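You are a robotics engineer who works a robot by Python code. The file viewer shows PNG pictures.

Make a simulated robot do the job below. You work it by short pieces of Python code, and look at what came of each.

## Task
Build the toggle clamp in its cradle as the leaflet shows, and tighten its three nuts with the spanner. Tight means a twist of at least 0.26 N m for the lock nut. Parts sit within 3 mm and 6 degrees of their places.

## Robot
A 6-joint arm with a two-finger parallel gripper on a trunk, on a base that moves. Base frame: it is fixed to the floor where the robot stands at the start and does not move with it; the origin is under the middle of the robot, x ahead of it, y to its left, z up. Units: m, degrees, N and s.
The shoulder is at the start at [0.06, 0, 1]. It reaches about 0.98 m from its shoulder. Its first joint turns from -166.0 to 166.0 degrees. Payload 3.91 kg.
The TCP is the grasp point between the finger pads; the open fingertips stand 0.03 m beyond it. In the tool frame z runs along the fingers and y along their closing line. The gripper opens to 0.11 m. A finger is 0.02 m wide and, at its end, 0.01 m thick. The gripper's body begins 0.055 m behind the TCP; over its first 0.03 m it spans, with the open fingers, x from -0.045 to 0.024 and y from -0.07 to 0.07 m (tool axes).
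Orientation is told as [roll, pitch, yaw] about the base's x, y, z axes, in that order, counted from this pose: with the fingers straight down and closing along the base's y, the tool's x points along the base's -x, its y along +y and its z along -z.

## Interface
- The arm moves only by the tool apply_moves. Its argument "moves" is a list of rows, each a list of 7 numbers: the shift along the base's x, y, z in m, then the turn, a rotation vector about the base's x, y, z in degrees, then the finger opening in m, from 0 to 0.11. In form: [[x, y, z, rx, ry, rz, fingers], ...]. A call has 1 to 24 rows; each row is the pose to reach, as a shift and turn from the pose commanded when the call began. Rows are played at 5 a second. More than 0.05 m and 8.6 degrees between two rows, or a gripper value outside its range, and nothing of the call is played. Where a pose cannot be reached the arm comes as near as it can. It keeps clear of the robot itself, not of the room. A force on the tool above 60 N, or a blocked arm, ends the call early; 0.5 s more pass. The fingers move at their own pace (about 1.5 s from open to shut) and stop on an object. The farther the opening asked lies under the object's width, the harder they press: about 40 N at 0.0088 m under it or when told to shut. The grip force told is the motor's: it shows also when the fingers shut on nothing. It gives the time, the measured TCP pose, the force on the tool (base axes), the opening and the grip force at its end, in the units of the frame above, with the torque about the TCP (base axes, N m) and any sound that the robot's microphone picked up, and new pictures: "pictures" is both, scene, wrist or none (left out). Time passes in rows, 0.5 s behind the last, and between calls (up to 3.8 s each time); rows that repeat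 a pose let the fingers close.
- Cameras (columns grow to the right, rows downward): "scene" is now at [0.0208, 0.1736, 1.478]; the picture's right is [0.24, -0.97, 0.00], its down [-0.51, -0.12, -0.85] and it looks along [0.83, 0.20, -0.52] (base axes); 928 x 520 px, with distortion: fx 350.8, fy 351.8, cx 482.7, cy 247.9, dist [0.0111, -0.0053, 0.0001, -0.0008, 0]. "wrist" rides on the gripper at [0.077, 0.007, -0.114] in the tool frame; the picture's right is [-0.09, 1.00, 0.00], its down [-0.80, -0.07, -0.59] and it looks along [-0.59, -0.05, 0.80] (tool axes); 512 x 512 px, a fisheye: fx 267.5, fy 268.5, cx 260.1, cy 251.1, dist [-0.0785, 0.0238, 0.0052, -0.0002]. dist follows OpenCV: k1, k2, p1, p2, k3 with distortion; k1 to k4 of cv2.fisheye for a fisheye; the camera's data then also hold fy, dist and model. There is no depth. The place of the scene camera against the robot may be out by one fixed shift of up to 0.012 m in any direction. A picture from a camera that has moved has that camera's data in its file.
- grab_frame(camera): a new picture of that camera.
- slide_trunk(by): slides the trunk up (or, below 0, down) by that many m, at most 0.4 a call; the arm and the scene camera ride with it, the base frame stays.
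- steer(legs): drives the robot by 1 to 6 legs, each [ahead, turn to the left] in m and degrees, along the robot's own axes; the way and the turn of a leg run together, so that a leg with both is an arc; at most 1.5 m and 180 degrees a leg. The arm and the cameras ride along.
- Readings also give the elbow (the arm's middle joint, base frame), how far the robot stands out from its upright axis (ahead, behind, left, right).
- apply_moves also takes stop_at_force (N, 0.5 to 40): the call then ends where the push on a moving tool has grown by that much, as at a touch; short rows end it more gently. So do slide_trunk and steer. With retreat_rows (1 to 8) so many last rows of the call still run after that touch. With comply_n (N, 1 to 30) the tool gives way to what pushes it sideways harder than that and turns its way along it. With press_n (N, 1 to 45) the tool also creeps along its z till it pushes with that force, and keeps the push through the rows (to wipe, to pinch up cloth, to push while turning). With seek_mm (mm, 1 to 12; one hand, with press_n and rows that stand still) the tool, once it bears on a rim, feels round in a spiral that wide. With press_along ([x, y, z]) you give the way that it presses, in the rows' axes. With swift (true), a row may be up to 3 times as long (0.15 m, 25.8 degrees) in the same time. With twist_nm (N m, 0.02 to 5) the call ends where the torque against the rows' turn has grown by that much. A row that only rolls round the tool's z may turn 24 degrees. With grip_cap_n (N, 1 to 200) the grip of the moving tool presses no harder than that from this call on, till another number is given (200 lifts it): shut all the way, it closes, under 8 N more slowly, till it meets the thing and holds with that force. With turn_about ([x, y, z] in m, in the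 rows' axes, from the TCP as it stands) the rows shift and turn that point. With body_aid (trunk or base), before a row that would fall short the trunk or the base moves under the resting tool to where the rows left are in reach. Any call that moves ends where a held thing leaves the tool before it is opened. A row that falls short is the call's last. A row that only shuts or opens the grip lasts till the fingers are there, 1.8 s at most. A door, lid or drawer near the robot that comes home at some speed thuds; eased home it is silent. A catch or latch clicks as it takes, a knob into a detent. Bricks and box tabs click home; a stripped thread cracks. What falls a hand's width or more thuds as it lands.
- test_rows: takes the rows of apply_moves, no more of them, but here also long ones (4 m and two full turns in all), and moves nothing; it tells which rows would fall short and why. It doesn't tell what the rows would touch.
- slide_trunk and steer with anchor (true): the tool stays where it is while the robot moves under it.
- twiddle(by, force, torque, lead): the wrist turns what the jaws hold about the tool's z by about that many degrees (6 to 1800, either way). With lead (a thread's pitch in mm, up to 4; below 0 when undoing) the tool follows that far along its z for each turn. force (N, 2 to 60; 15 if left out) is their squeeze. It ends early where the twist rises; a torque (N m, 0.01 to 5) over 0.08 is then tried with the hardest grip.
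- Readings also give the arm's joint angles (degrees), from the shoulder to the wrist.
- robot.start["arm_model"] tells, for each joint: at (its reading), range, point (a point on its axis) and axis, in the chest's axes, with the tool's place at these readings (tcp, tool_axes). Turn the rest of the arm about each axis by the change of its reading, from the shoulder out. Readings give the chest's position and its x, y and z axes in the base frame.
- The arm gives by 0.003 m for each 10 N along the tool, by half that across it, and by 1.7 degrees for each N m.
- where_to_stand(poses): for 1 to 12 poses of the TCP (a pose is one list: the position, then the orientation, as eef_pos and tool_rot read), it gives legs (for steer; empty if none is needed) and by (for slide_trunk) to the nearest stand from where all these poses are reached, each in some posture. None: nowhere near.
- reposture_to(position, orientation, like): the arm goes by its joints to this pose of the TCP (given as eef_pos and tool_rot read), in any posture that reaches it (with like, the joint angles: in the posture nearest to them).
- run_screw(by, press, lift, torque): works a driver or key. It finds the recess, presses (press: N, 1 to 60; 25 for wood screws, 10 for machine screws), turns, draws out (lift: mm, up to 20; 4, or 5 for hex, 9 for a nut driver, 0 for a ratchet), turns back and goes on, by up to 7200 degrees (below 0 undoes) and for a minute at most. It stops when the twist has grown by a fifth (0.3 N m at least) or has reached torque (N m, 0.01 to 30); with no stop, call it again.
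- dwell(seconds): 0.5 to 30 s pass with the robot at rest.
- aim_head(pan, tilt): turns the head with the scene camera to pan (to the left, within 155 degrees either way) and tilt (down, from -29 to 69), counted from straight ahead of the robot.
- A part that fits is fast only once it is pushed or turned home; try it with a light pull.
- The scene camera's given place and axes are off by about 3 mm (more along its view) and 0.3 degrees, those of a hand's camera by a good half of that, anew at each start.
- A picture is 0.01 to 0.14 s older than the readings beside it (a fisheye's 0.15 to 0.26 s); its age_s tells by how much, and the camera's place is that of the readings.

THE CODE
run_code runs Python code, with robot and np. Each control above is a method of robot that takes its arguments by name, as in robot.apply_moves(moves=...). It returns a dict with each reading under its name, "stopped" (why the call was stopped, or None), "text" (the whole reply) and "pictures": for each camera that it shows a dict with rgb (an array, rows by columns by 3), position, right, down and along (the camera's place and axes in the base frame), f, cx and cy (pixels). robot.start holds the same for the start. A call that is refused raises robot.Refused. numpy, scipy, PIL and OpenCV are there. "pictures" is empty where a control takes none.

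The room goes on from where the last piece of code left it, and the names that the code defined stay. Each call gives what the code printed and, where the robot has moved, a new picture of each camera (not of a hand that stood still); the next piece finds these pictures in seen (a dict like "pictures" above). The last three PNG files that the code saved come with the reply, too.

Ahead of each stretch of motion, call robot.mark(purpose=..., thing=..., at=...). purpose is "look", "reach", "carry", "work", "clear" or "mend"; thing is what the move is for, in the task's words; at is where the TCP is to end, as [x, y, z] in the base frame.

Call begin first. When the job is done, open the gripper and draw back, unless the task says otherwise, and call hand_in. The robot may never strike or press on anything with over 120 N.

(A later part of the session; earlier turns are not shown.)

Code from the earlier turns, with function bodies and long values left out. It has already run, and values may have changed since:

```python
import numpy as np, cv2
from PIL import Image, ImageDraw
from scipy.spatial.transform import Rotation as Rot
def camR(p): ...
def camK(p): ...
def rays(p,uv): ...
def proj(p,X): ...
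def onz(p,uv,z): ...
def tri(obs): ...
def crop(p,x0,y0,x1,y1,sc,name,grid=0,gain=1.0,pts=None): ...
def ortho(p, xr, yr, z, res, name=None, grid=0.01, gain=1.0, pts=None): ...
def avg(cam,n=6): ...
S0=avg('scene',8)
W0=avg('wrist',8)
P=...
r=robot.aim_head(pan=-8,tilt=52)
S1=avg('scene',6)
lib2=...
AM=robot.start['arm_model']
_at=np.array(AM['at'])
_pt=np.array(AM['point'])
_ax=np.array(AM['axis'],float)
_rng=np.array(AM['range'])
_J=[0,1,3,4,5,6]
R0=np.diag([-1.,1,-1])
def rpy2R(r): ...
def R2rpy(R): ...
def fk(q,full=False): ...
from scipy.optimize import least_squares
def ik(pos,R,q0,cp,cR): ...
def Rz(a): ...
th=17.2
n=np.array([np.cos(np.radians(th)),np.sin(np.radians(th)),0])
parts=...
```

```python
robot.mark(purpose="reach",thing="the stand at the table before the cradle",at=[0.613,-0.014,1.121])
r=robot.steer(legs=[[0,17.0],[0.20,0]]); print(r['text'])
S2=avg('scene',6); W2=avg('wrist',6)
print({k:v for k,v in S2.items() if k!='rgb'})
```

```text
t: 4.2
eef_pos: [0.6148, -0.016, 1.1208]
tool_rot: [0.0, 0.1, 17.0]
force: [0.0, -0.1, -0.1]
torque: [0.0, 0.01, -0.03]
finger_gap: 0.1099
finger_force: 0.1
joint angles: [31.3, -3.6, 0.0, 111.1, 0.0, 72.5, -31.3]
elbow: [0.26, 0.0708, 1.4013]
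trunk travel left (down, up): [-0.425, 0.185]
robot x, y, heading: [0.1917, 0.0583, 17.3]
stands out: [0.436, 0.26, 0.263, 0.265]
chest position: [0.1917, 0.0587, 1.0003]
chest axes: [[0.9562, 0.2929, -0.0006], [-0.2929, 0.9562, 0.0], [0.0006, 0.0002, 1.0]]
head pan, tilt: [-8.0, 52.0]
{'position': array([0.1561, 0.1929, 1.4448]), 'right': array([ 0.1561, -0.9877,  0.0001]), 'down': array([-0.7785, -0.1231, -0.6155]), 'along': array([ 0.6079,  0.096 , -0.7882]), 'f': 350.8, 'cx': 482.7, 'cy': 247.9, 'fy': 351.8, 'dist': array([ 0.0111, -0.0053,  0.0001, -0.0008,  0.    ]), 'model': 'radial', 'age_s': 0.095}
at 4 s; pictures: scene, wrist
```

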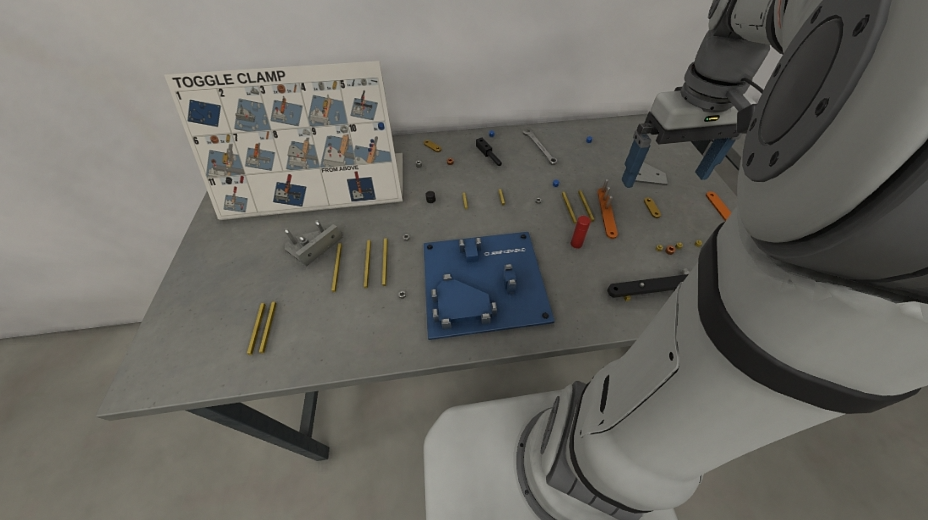

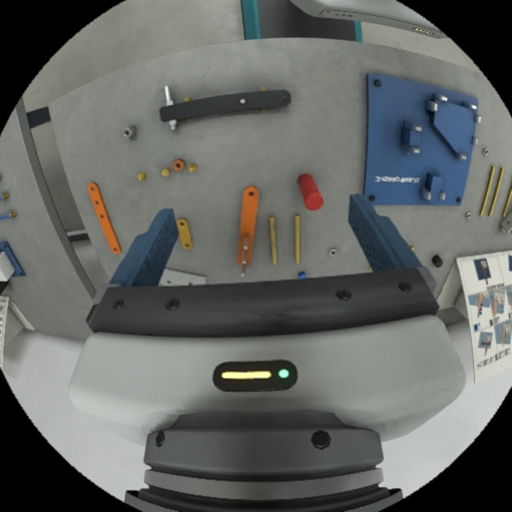

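```python
c0=[(277,194.7),(432.2,191),(437,299),(281.5,306.2)]
c2=[(165,73.5),(379.5,61),(402,201),(218.5,218.5)]
LC=[]
for a,b in zip(c0,c2):
    X,e=tri([(S0,a),(S2,b)]); print(X,e); LC.append(X)
LC=np.array(LC); print(np.linalg.norm(LC[0]-LC[1]),np.linalg.norm(LC[1]-LC[2]),np.linalg.norm(LC[3]-LC[2]))
crop(S2,155,50,415,230,5.5,'a.png',gain=1.25)
crop(W2,80,60,500,290,3.4,'b.png',gain=1.2)
crop(S2,410,115,730,345,4.4,'c.png',gain=1.4)
```

```text
[0.7519 0.9239 1.1045] [array([-0.1, -0.2]), array([0.2, 0.3])]
[0.8719 0.5241 1.1056] [array([0.1, 0.2]), array([-0.2, -0.3])]
[0.7107 0.4702 0.8646] [array([-0.4, -0.2]), array([0.5, 0.2])]
[0.6155 0.8912 0.8344] [array([-0.3, -0.4]), array([0.5, 0.4])]
0.41737572998091066 0.2948672666406675 0.4326778986973712
at 4 s; pictures: a.png, b.png, c.png
```

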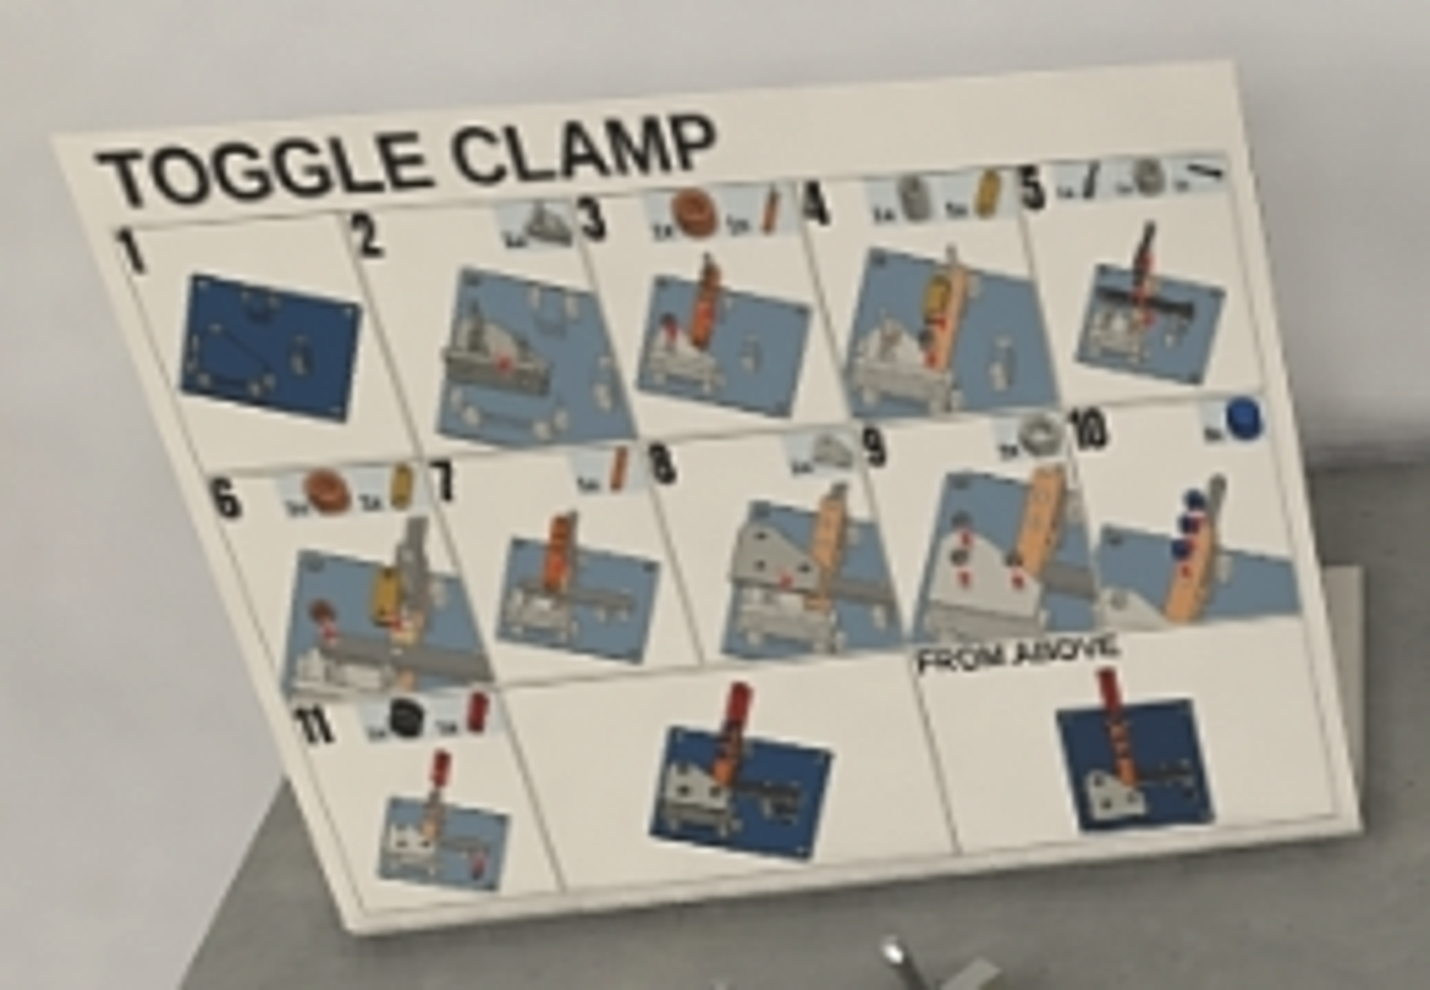

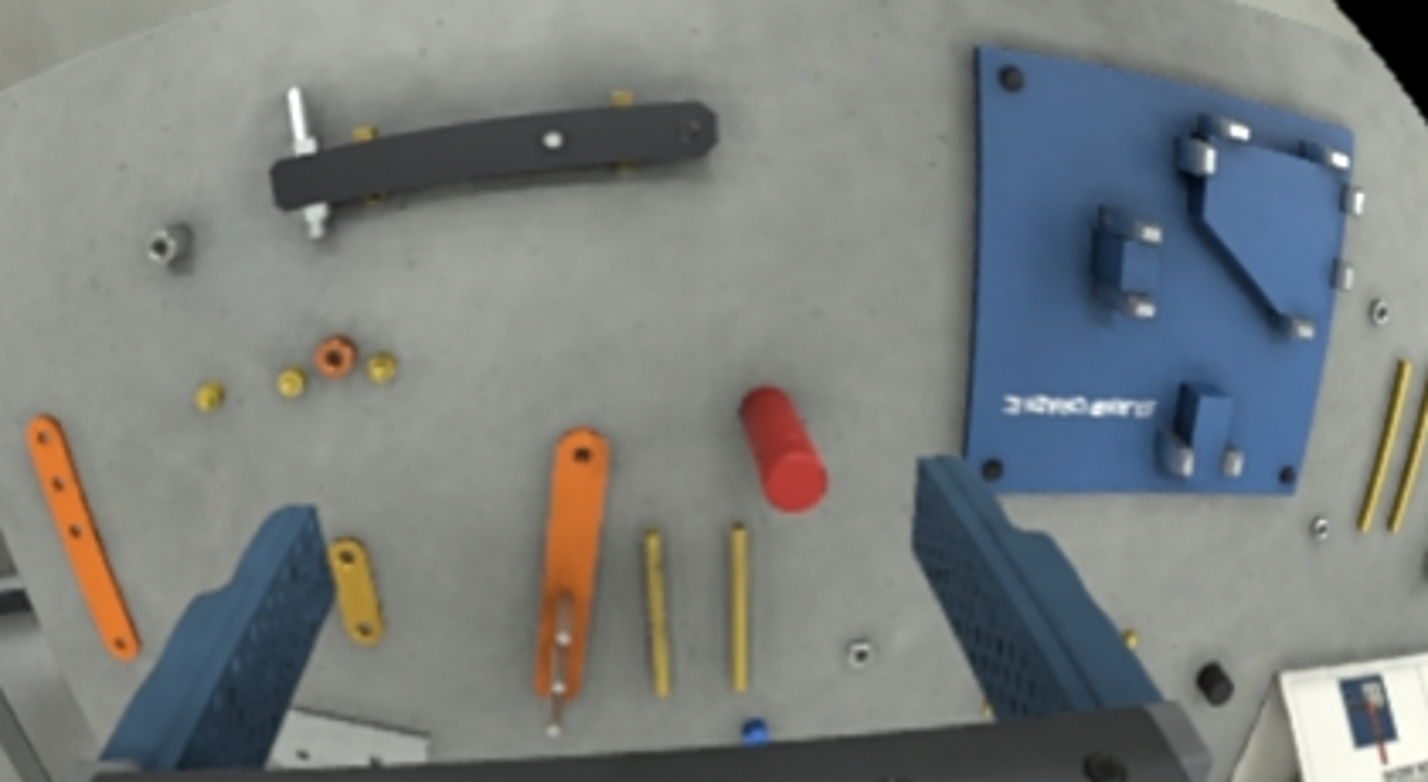

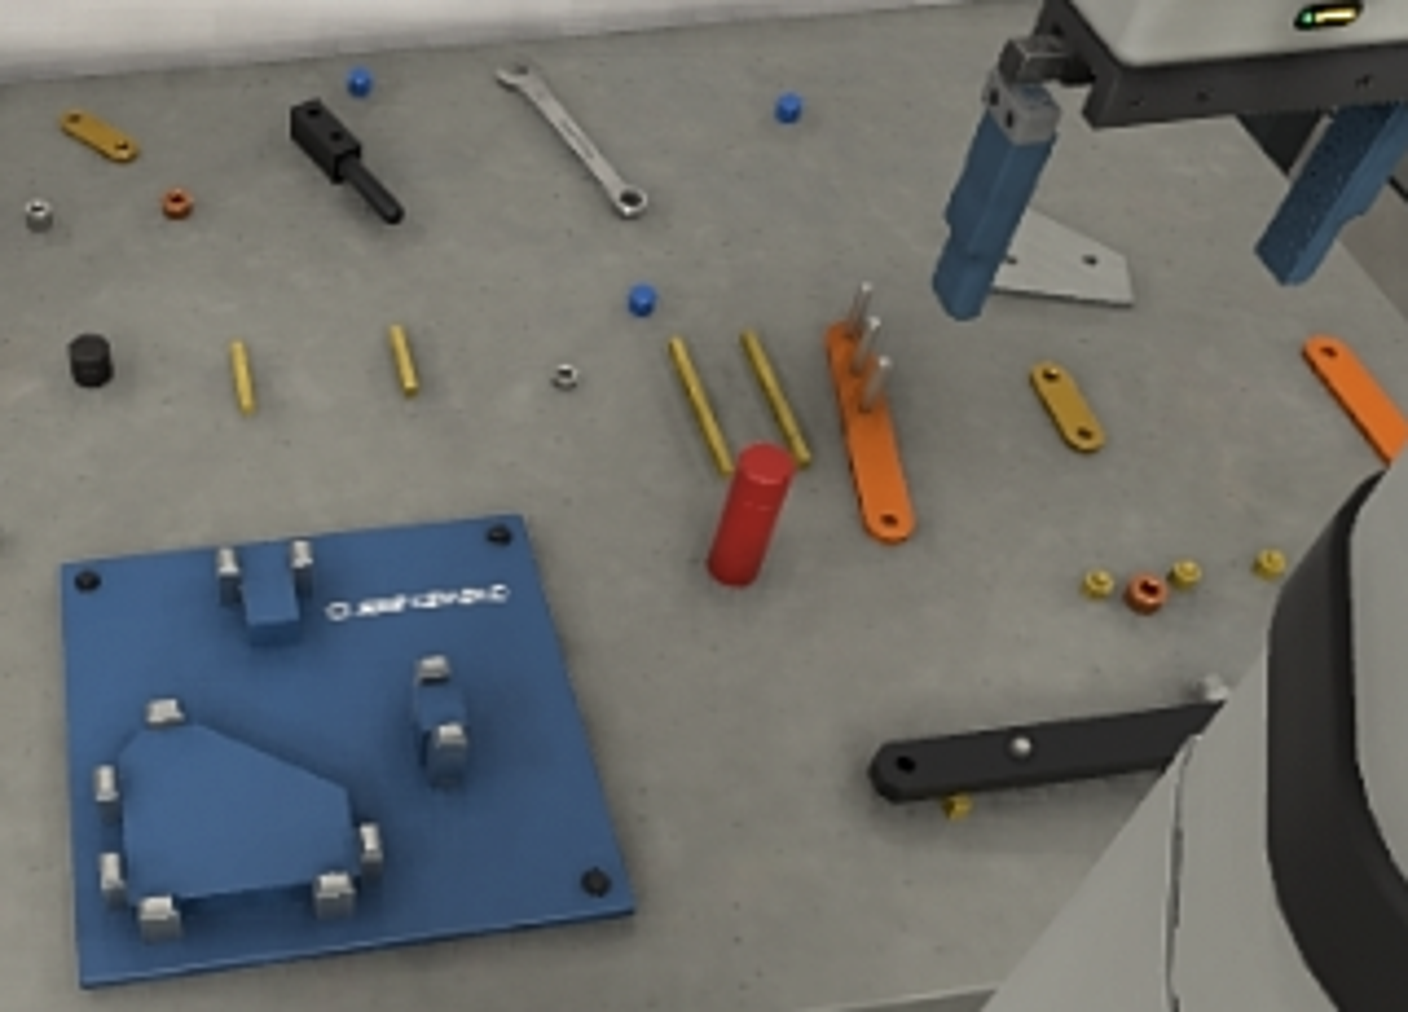

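```python
lib3=r'''
import pickle
from scipy.spatial.transform import Slerp
TH=17.2; RB=Rz(TH); RT=RB.T
def toT(p):
    q=dict(p)
    for k in ('position','right','down','along'): q[k]=RT@np.asarray(p[k],float)
    return q
G={'cal':{'wrist':np.zeros(6),'scene':np.zeros(6)}}
PICS={}
def fix(p):
    c=G['cal']['wrist' if p['model']=='fisheye' else 'scene']; return fixc(p,c)
def fixc(p,c):
    R=camR(p); q=dict(p); q['position']=p['position']+R@c[:3]
    R2=R@Rot.from_rotvec(c[3:6]).as_matrix(); q['right'],q['down'],q['along']=R2[:,0],R2[:,1],R2[:,2]; return q
def upd(r):
    if 'eef_pos' in r:
        G['r']=r; G['p']=RT@np.array(r['eef_pos']); G['R']=RT@rpy2R(r['tool_rot']); G['q']=np.array(r['joint angles'])
        G['F']=RT@np.array(r['force']); G['M']=RT@np.array(r['torque']); G['gap']=r['finger_gap']
        G['cp']=RT@np.array(r['chest position']); G['cR']=RT@np.array(r['chest axes']).T
    return r
def show(r=None):
    r=r or G['r']
    std=('t:','eef_pos','tool_rot','force:','torque:','finger_gap','finger_force','joint angles','elbow','trunk travel','robot x','stands out','chest','head pan')
    ex=[l for l in r['text'].split('\n') if not l.startswith(std)]
    print('t=%.1f p=%s rpy=%s F=%s M=%s gap=%.4f gf=%.1f q=%s zc=%.4f'%(r['t'],np.round(G['p']*1000,1),np.round(R2rpy(G['R']),1),np.round(G['F'],1),np.round(G['M'],2),r['finger_gap'],r['finger_force'],np.round(G['q'][_J]).astype(int),G['cp'][2]),'STOP:'+str(r['stopped']) if r['stopped'] else '',ex if ex else '')
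def snap(name,cam='wrist',n=5):
    p=toT(avg(cam,n)); p['tp']=G['p'].copy(); p['tR']=G['R'].copy(); p['gap']=G['gap']; PICS[name]=p
    pickle.dump(p,open('pic_%s.pkl'%name,'wb')); return fix(p)
def P(name): return fix(PICS[name])
def ori(yaw=0,tilt=0,roll=0):
    # yaw about table z; tilt>0: fingers point ahead (about the closing line); roll about the yawed ahead axis
    return Rz(yaw)@Rot.from_euler('x',roll,degrees=True).as_matrix()@Rot.from_euler('y',-tilt,degrees=True).as_matrix()@R0
def mark(purpose,thing,at): robot.mark(purpose=purpose,thing=thing,at=[round(float(x),4) for x in RB@np.array(at,float)])
def plan(wps,step=0.042,astep=7.5,blend=0.04,ease=True,end_step=None):
    # wps: (pos,R,grip); None keeps the previous one
    K=[(G['p'].copy(),G['R'].copy(),G['g'])]
    for w in wps:
        w=tuple(w)+(None,)*(3-len(w))
        K.append((K[-1][0] if w[0] is None else np.array(w[0],float),K[-1][1] if w[1] is None else w[1],K[-1][2] if w[2] is None else w[2]))
    L=[max(np.linalg.norm(b[0]-a[0]),np.degrees(Rot.from_matrix(b[1]@a[1].T).magnitude())/astep*step,1e-5) for a,b in zip(K,K[1:])]
    S=np.r_[0,np.cumsum(L)]; sl=Slerp(S,Rot.from_matrix([k[1] for k in K])); PP=np.array([k[0] for k in K]); GG=[k[2] for k in K]
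    lin=lambda s: np.array([np.interp(s,S,PP[:,i]) for i in range(3)])
    def pos(s):
        for i in range(1,len(K)-1):
            b=min(blend,L[i-1]*0.5,L[i]*0.5)
            if abs(s-S[i])<b:
                t=(s-S[i]+b)/(2*b); return (1-t)**2*lin(S[i]-b)+2*t*(1-t)*PP[i]+t*t*lin(S[i]+b)
        return lin(s)
    T=S[-1]; e=end_step or step*0.3
    if ease:
        n=1
        while True:
            i=np.arange(n); w=np.minimum(np.minimum(step,step*0.4*(i+1)),e*(1+1.0*(n-1-i)))
            if w.sum()>=T: break
            n+=1
        ss=np.cumsum(w)/w.sum()*T
    else:
        n=max(1,int(np.ceil(T/step-1e-9))); ss=np.arange(1,n+1)/n*T
    return [(pos(s),sl(min(s,T)).as_matrix(),float(np.interp(s,S,GG))) for s in ss]
def torows(tr,p0,R0_):
    return [[float(x) for x in np.r_[RB@(p-p0),RB@Rot.from_matrix(R@R0_.T).as_rotvec(degrees=True),np.clip(g,0,0.11)]] for p,R,g in tr]
def play(tr,quiet=False,**kw):
    p0,R0_=G['p'],G['R']; n=len(tr); k=int(np.ceil(n/24)); sz=int(np.ceil(n/k))
    for i in range(0,n,sz):
        ch=tr[i:i+sz]; r=upd(robot.apply_moves(moves=torows(ch,p0,R0_),**kw)); G['g']=ch[-1][2]
        p0,R0_=ch[-1][0],ch[-1][1]
        if r['stopped']: break
    if not quiet: show(r)
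    return r
def go(wps,step=0.042,astep=7.5,blend=0.04,ease=True,end_step=None,hold=0,**kw):
    tr=plan(wps,step,astep,blend,ease,end_step); tr+= [tr[-1]]*hold
    return play(tr,**kw)
def test(wps,**kw):
    tr=plan(wps,**kw); q=G['q'].copy(); qs=[]; worst=0
    for p,R,g in tr:
        q,e=ik(p,R,q,G['cp'],G['cR']); qs.append(q[_J]); worst=max(worst,e)
    qs=np.array(qs); print('rows',len(tr),'ik err %.4f'%worst,'end',np.round(qs[-1]),'min',np.round(qs.min(0)),'max',np.round(qs.max(0)))
    idx=np.unique(np.round(np.linspace(0,len(tr)-1,min(24,len(tr)))).astype(int))
    print(robot.test_rows(moves=torows([tr[i] for i in idx],G['p'],G['R']))['text'])
def rel(d=(0,0,0),rv=(0,0,0),g=None,n=1,hold=0,quiet=False,**kw):
    g=G['g'] if g is None else g; d=np.array(d,float); rv=np.array(rv,float)
    rows=[[float(x) for x in np.r_[RB@d*(i/n),RB@rv*(i/n),g]] for i in range(1,n+1)]; rows+=[rows[-1]]*hold
    for k in ('press_along','turn_about'):
        if k in kw: kw[k]=[float(x) for x in RB@np.array(kw[k],float)]
    r=upd(robot.apply_moves(moves=rows,**kw)); G['g']=g
    if not quiet: show(r)
    return r
'''
open('lib3.py','w').write(lib3); exec(lib3)
upd(r); G['g']=0.11; show()
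for k,v in dict(S0=S0,S1=S1,S2=S2,W0=W0,W2=W2).items(): PICS[k]=toT(v)
print(LC@RT.T)
ortho(P('S2'),(0.4,1.13),(-0.6,0.7),0.85,0.0009,'a.png',grid=0.05,gain=1.4)
test([((0.56,0.10,1.0),ori(0))])
test([((0.56,0.10,1.0),ori(0)),((0.7,0.25,1.08),ori(0,25)),((0.87,0.35,1.08),ori(0,46)),((0.87,0.53,1.08),ori(0,46))])
```

```text
t=4.2 p=[ 582.6 -197.1 1120.8] rpy=[ 0.   0.1 -0.2] F=[-0.  -0.1 -0.1] M=[ 0.    0.01 -0.03] gap=0.1099 gf=0.1 q=[ 31  -4 111   0  72 -31] zc=1.0003  
[[0.9915 0.6602 1.1045]
 [0.9879 0.2428 1.1056]
 [0.8179 0.239  0.8646]
 [0.8516 0.6693 0.8344]]
rows 10 ik err 0.0000 end [-19.  -5. 133.  -0.  52.  19.] min [-19. -10. 113.  -0.  52. -29.] max [ 29.  -5. 133.   0.  71.  19.]
every row is in reach
rows 24 ik err 0.0000 end [-49.  50.  46. -40.  57.  64.] min [-49. -10.  46. -46.  37. -29.] max [ 29.  50. 133.   0.  71.  68.]
every row is in reach
at 4 s; pictures: scene, wrist, a.png
```

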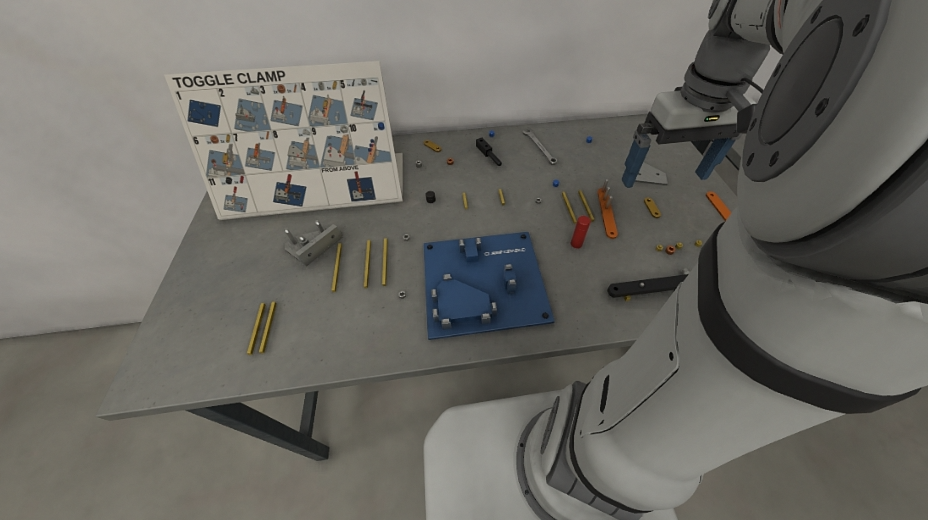

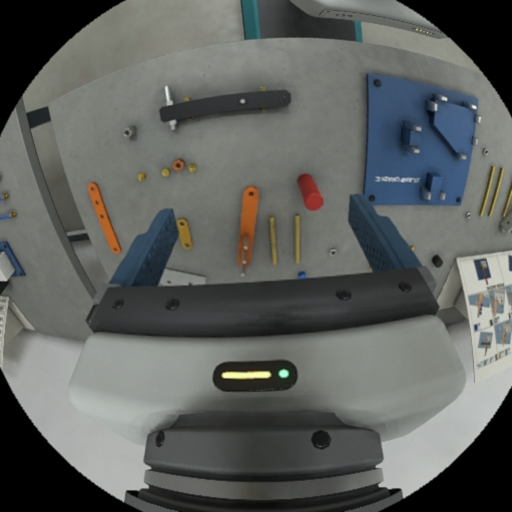

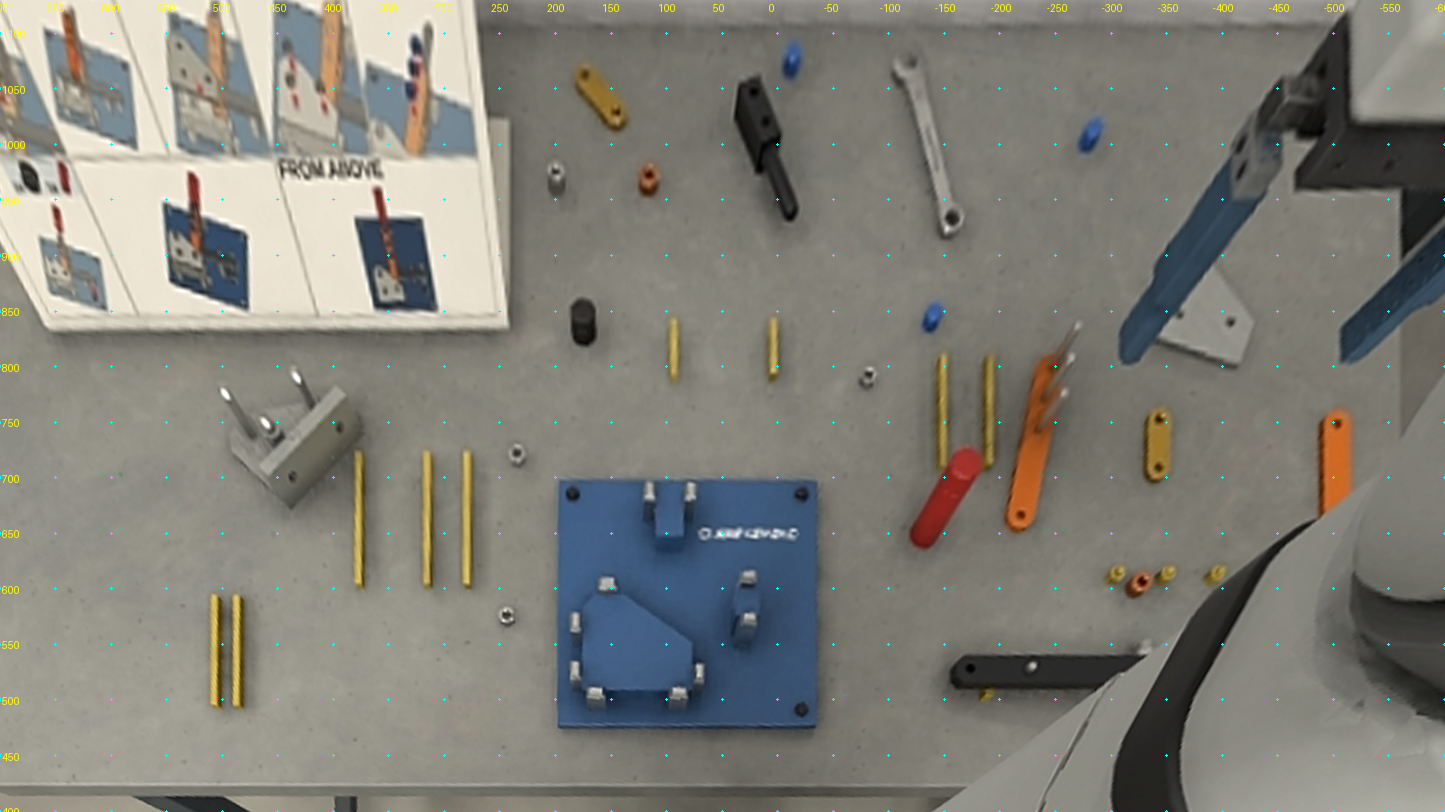

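```python
mark("look","the cradle, on the way to the leaflet",(0.62,0.10,0.96))
go([((0.62,0.10,0.96),ori(0))])
p=snap('cr1'); snap('s3','scene')
crop(p,60,0,460,290,3.5,'a.png',grid=20,gain=1.15)
```

```text
t=6.9 p=[618.6  99.7 960.8] rpy=[-0.1  0.  -0.2] F=[0.1 0.1 1. ] M=[ 0.02 -0.03  0.02] gap=0.1099 gf=0.0 q=[-16   6 128   0  46  16] zc=1.0003  ["joints allow a turn about the tool's z of: [150.0, -180.0]"]
at 7 s; pictures: scene, wrist, a.png
```

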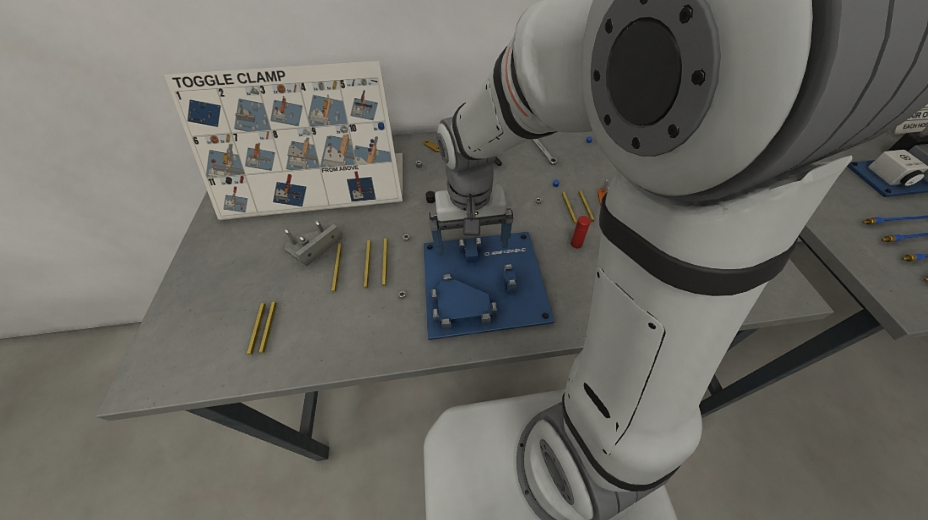

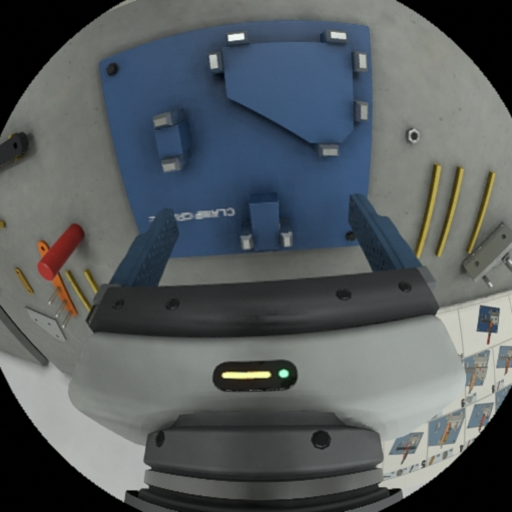

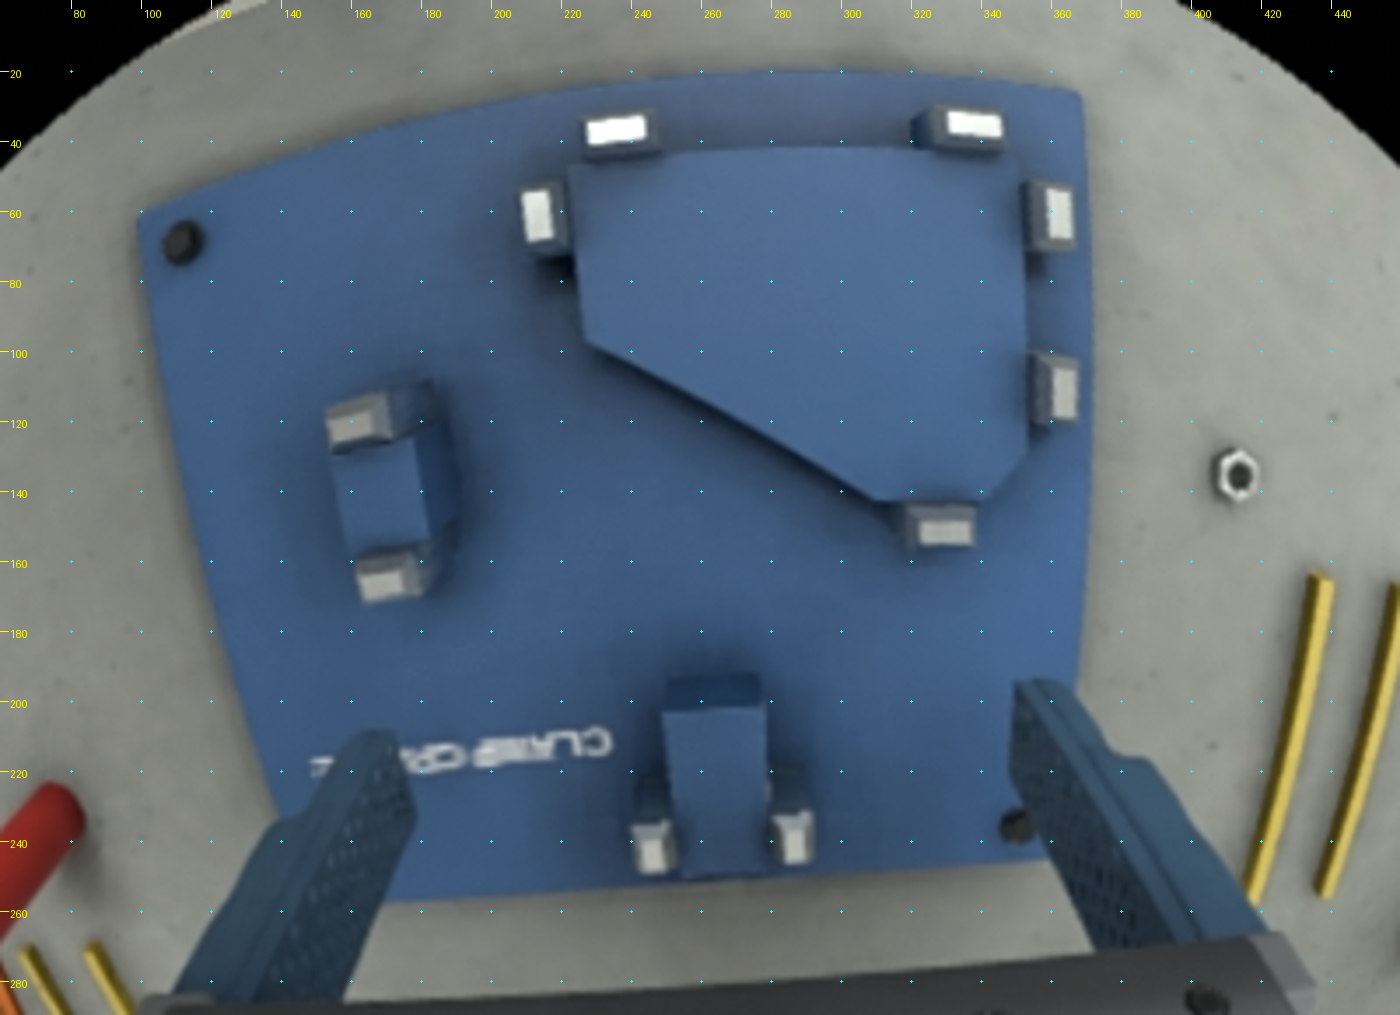

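```python
mark("look","the leaflet",(0.895,0.37,1.092))
go([((0.70,0.22,1.05),ori(0,22)),((0.895,0.37,1.092),ori(0,50))],blend=0.1)
p=snap('lf1',n=8)
def leaf(p,a0,a1,b0,b1,res,name,gain=1.1):
    O=np.array([0.832,0.66,0.85]); ex=np.array([0,-1.,0]); ey=np.array([0.527,0,0.85])
    A,B=np.meshgrid(np.arange(a0,a1,res),np.arange(b1,b0,-res))
    uv=proj(p,O+A[...,None]*ex+B[...,None]*ey).astype(np.float32)
    im=cv2.remap(p['rgb'],uv[...,0],uv[...,1],cv2.INTER_LANCZOS4).astype(float)
    bl=cv2.GaussianBlur(im,(0,0),0.0008/res); im=im+0.6*(im-bl)
    Image.fromarray(np.clip(im*gain,0,255).astype(np.uint8)).save(name)
leaf(p,0.15,0.43,0.07,0.28,0.0002,'a.png')
```

```text
t=9.9 p=[ 895.2  371.1 1092. ] rpy=[  0.  -49.9  -0.1] F=[-0.1  0.1  0.9] M=[ 0.06 -0.02  0.  ] gap=0.1099 gf=0.1 q=[-38  32  78 -50  38  70] zc=1.0003  ["joints allow a turn about the tool's z of: [100.0, -240.0]"]
at 10 s; pictures: scene, wrist, a.png
```

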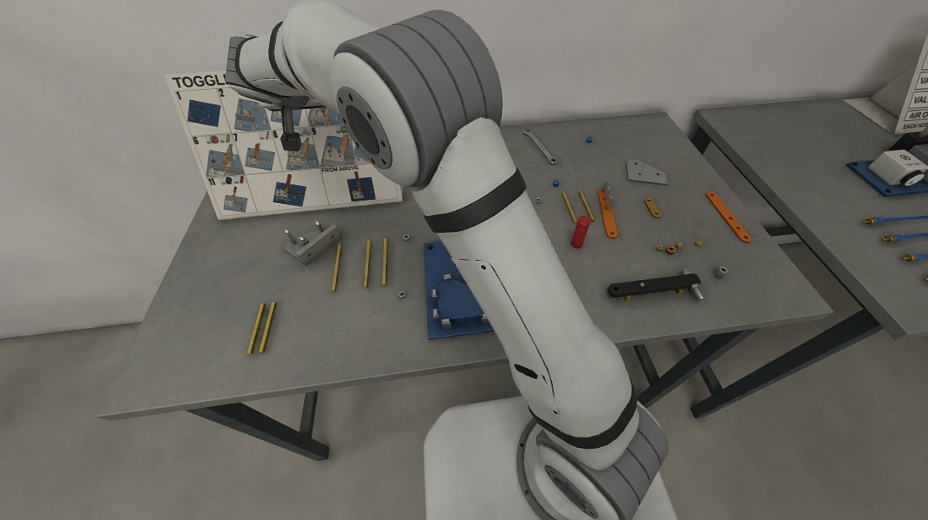

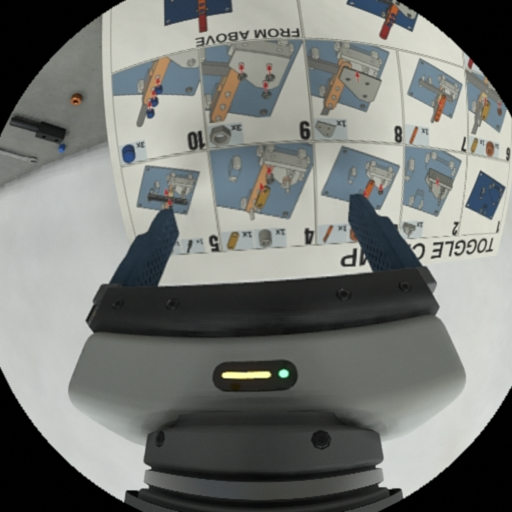

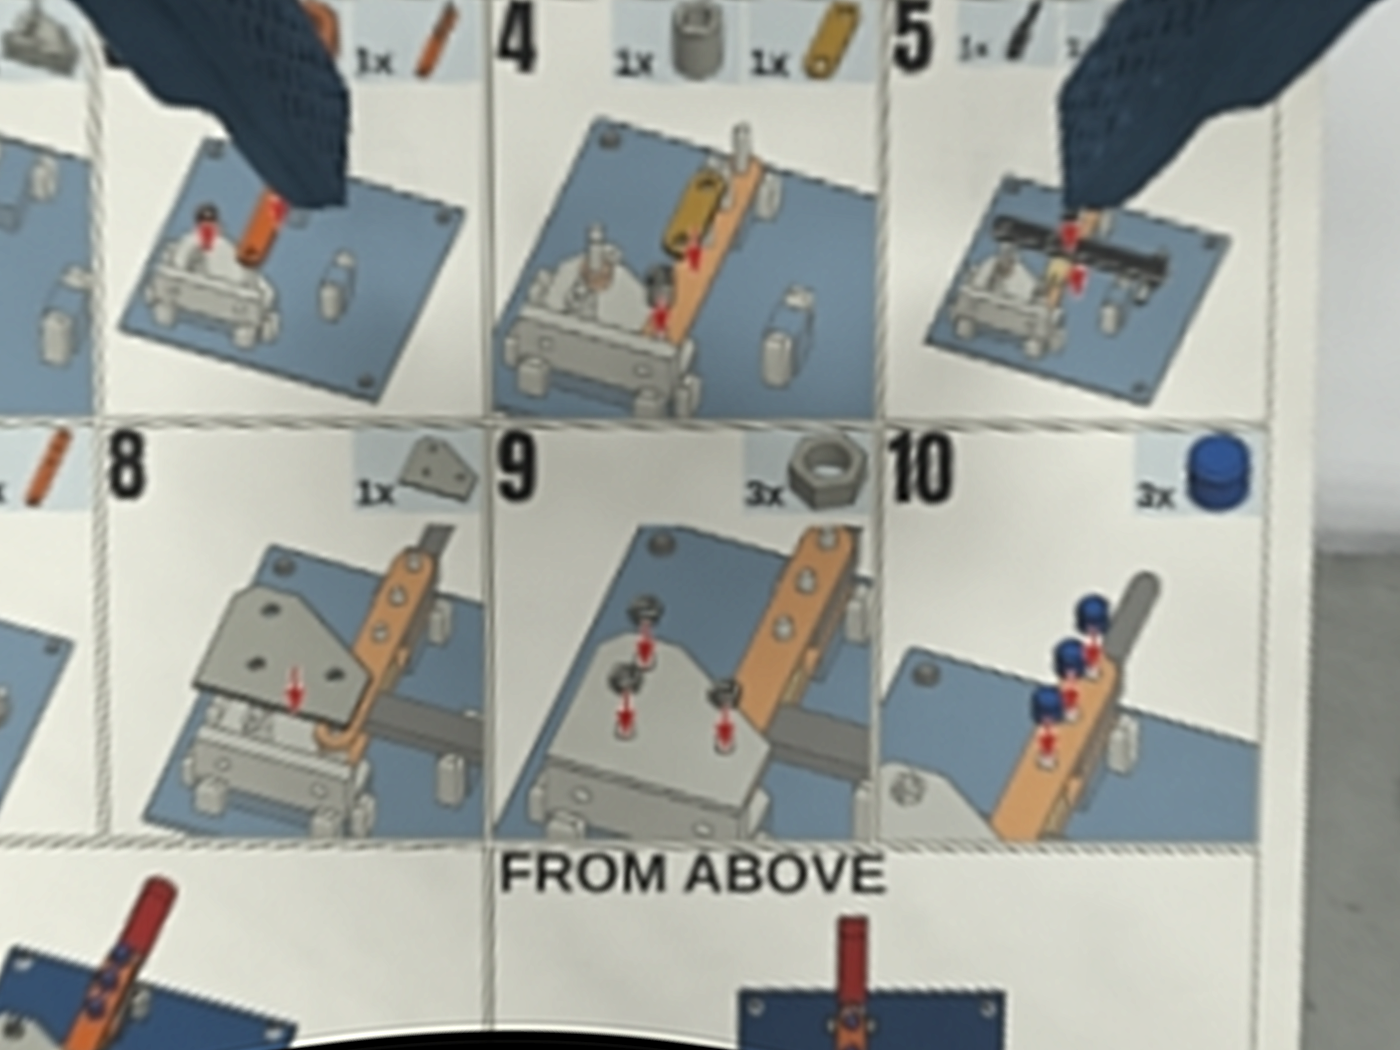

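```python
snap('s4','scene',8)
leaf(p,0.24,0.41,0.185,0.275,0.00012,'a.png')
mark("look","the leaflet",(0.875,0.53,1.055))
go([((0.875,0.53,1.055),ori(0,46))])
p=snap('lf2',n=8)
leaf(p,0.0,0.28,0.06,0.28,0.0002,'b.png')
leaf(P('lf1'),0.15,0.33,0.10,0.20,0.00013,'c.png')
```

```text
t=11.6 p=[ 874.   528.2 1053.5] rpy=[ -0.4 -46.2   0.6] F=[0.4 0.8 0.6] M=[-0.02  0.02 -0.04] gap=0.1099 gf=0.0 q=[-49  51  50 -42  53  66] zc=1.0003  ["joints allow a turn about the tool's z of: [100.0, -230.0]"]
at 12 s; pictures: scene, wrist, a.png, b.png, c.png
```

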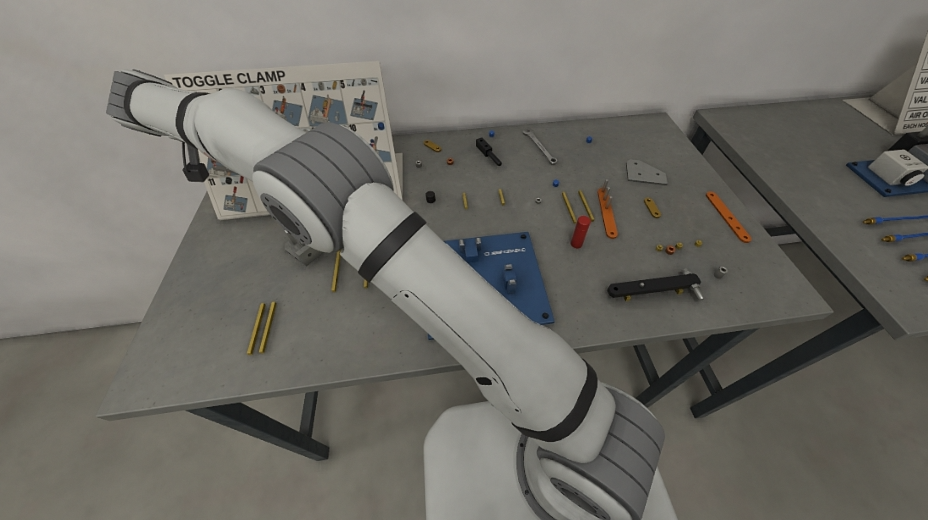

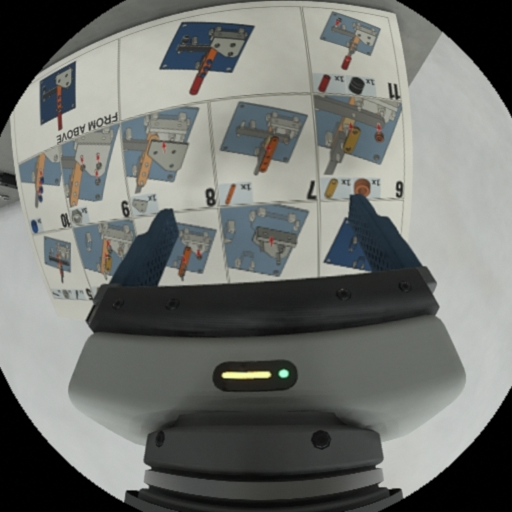

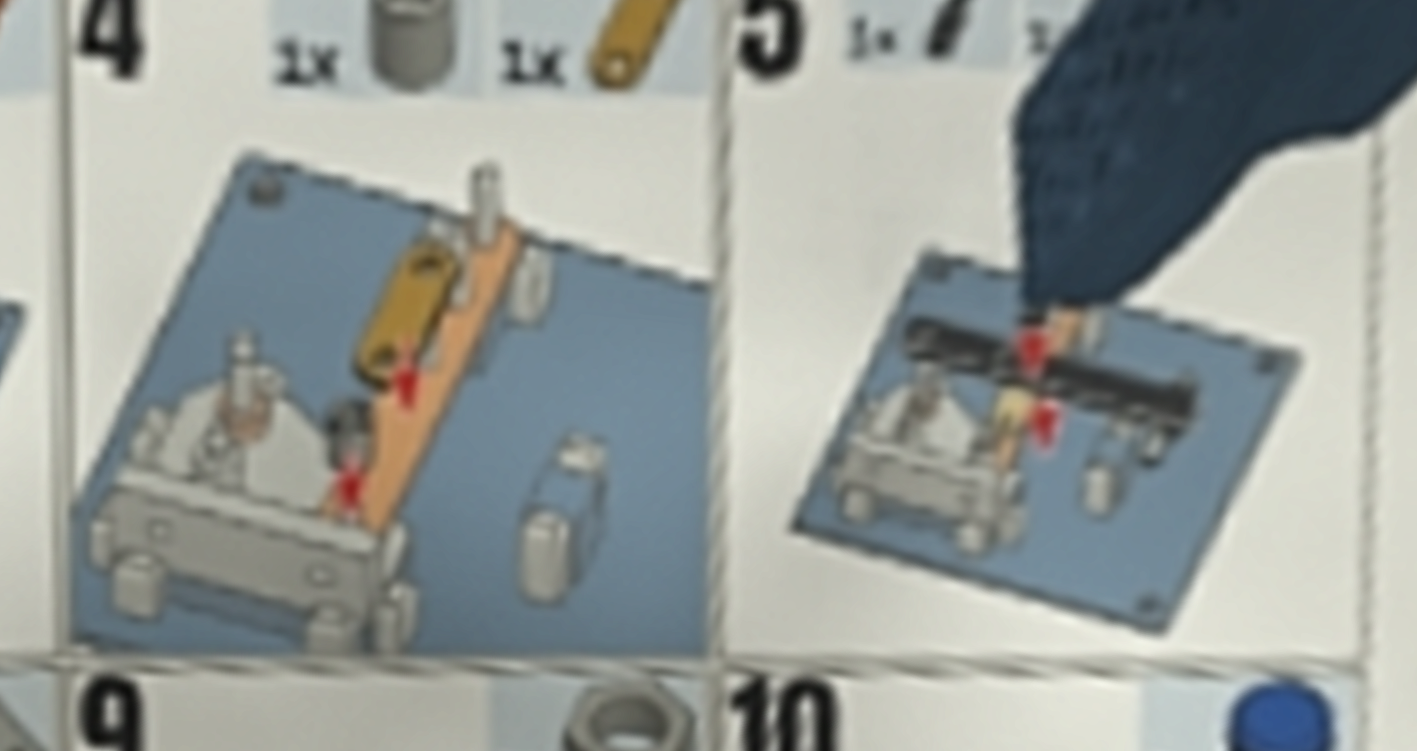

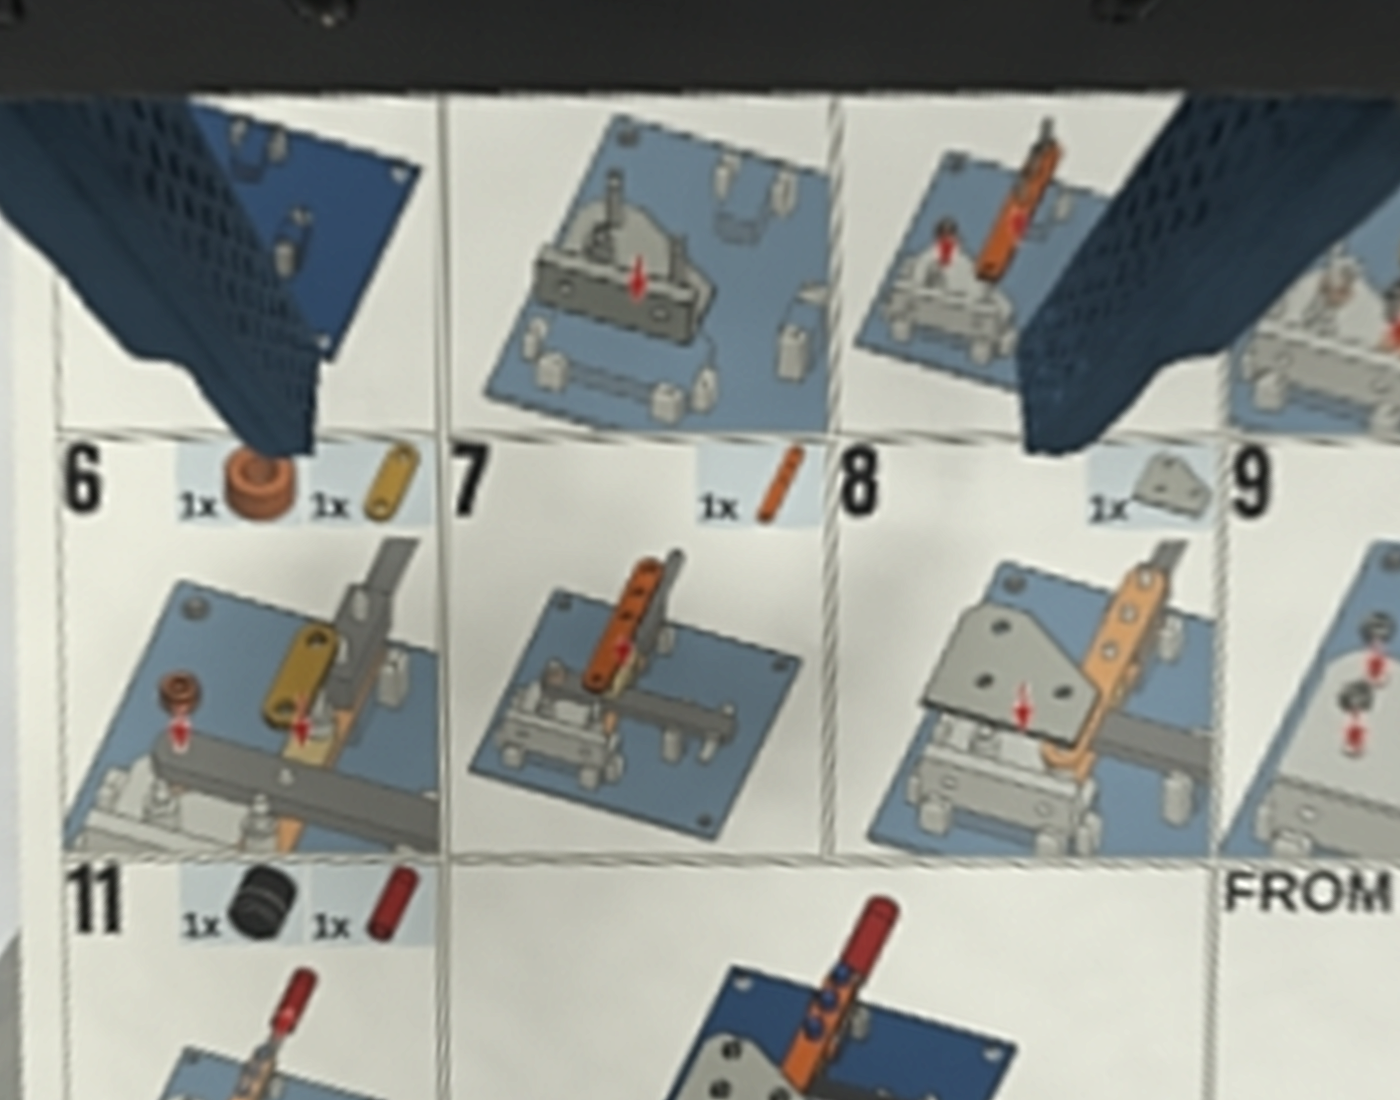

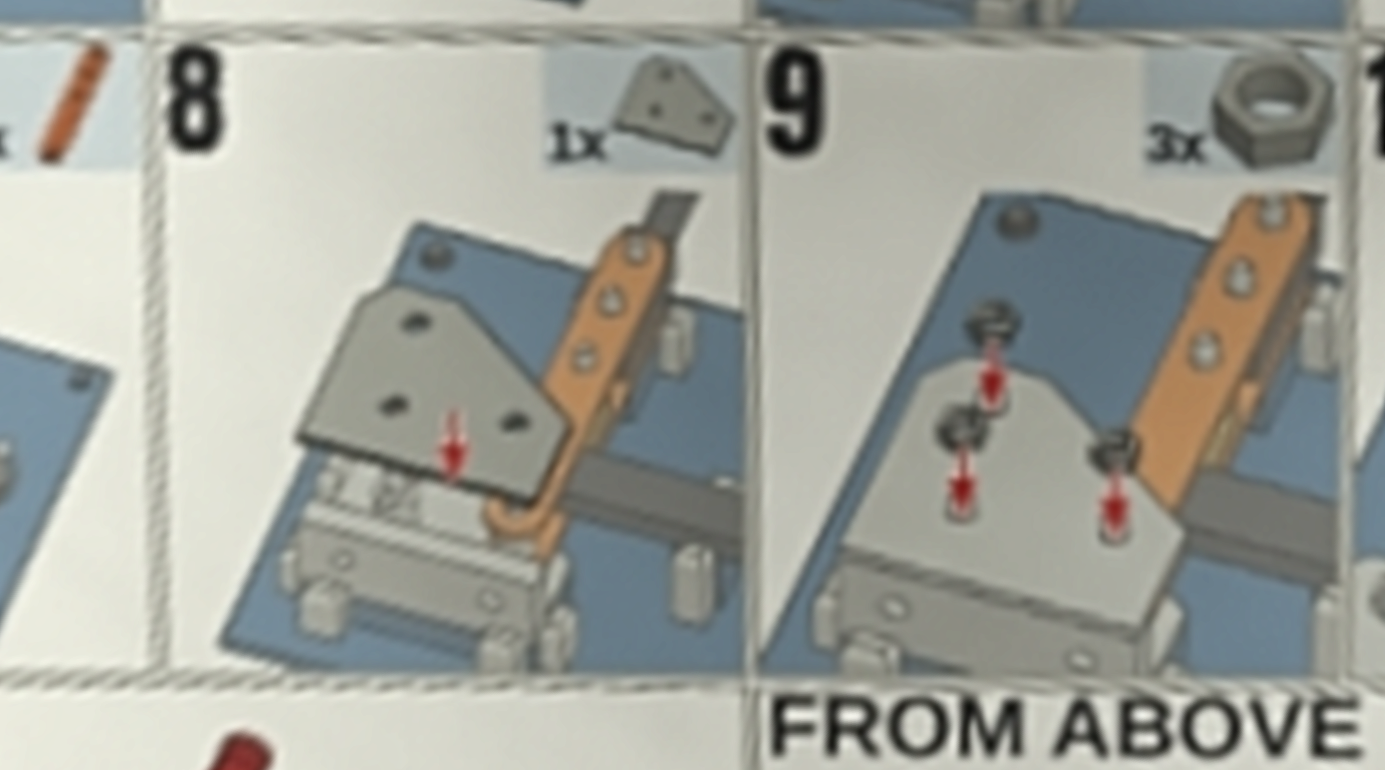

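```python
p=P('lf2')
leaf(p,0.0,0.25,0.005,0.115,0.00017,'a.png')
leaf(p,0.22,0.43,0.005,0.28,0.00025,'b.png')
leaf(p,0.005,0.17,0.10,0.20,0.00012,'c.png')
```

```text
at 12 s; pictures: a.png, b.png, c.png
```

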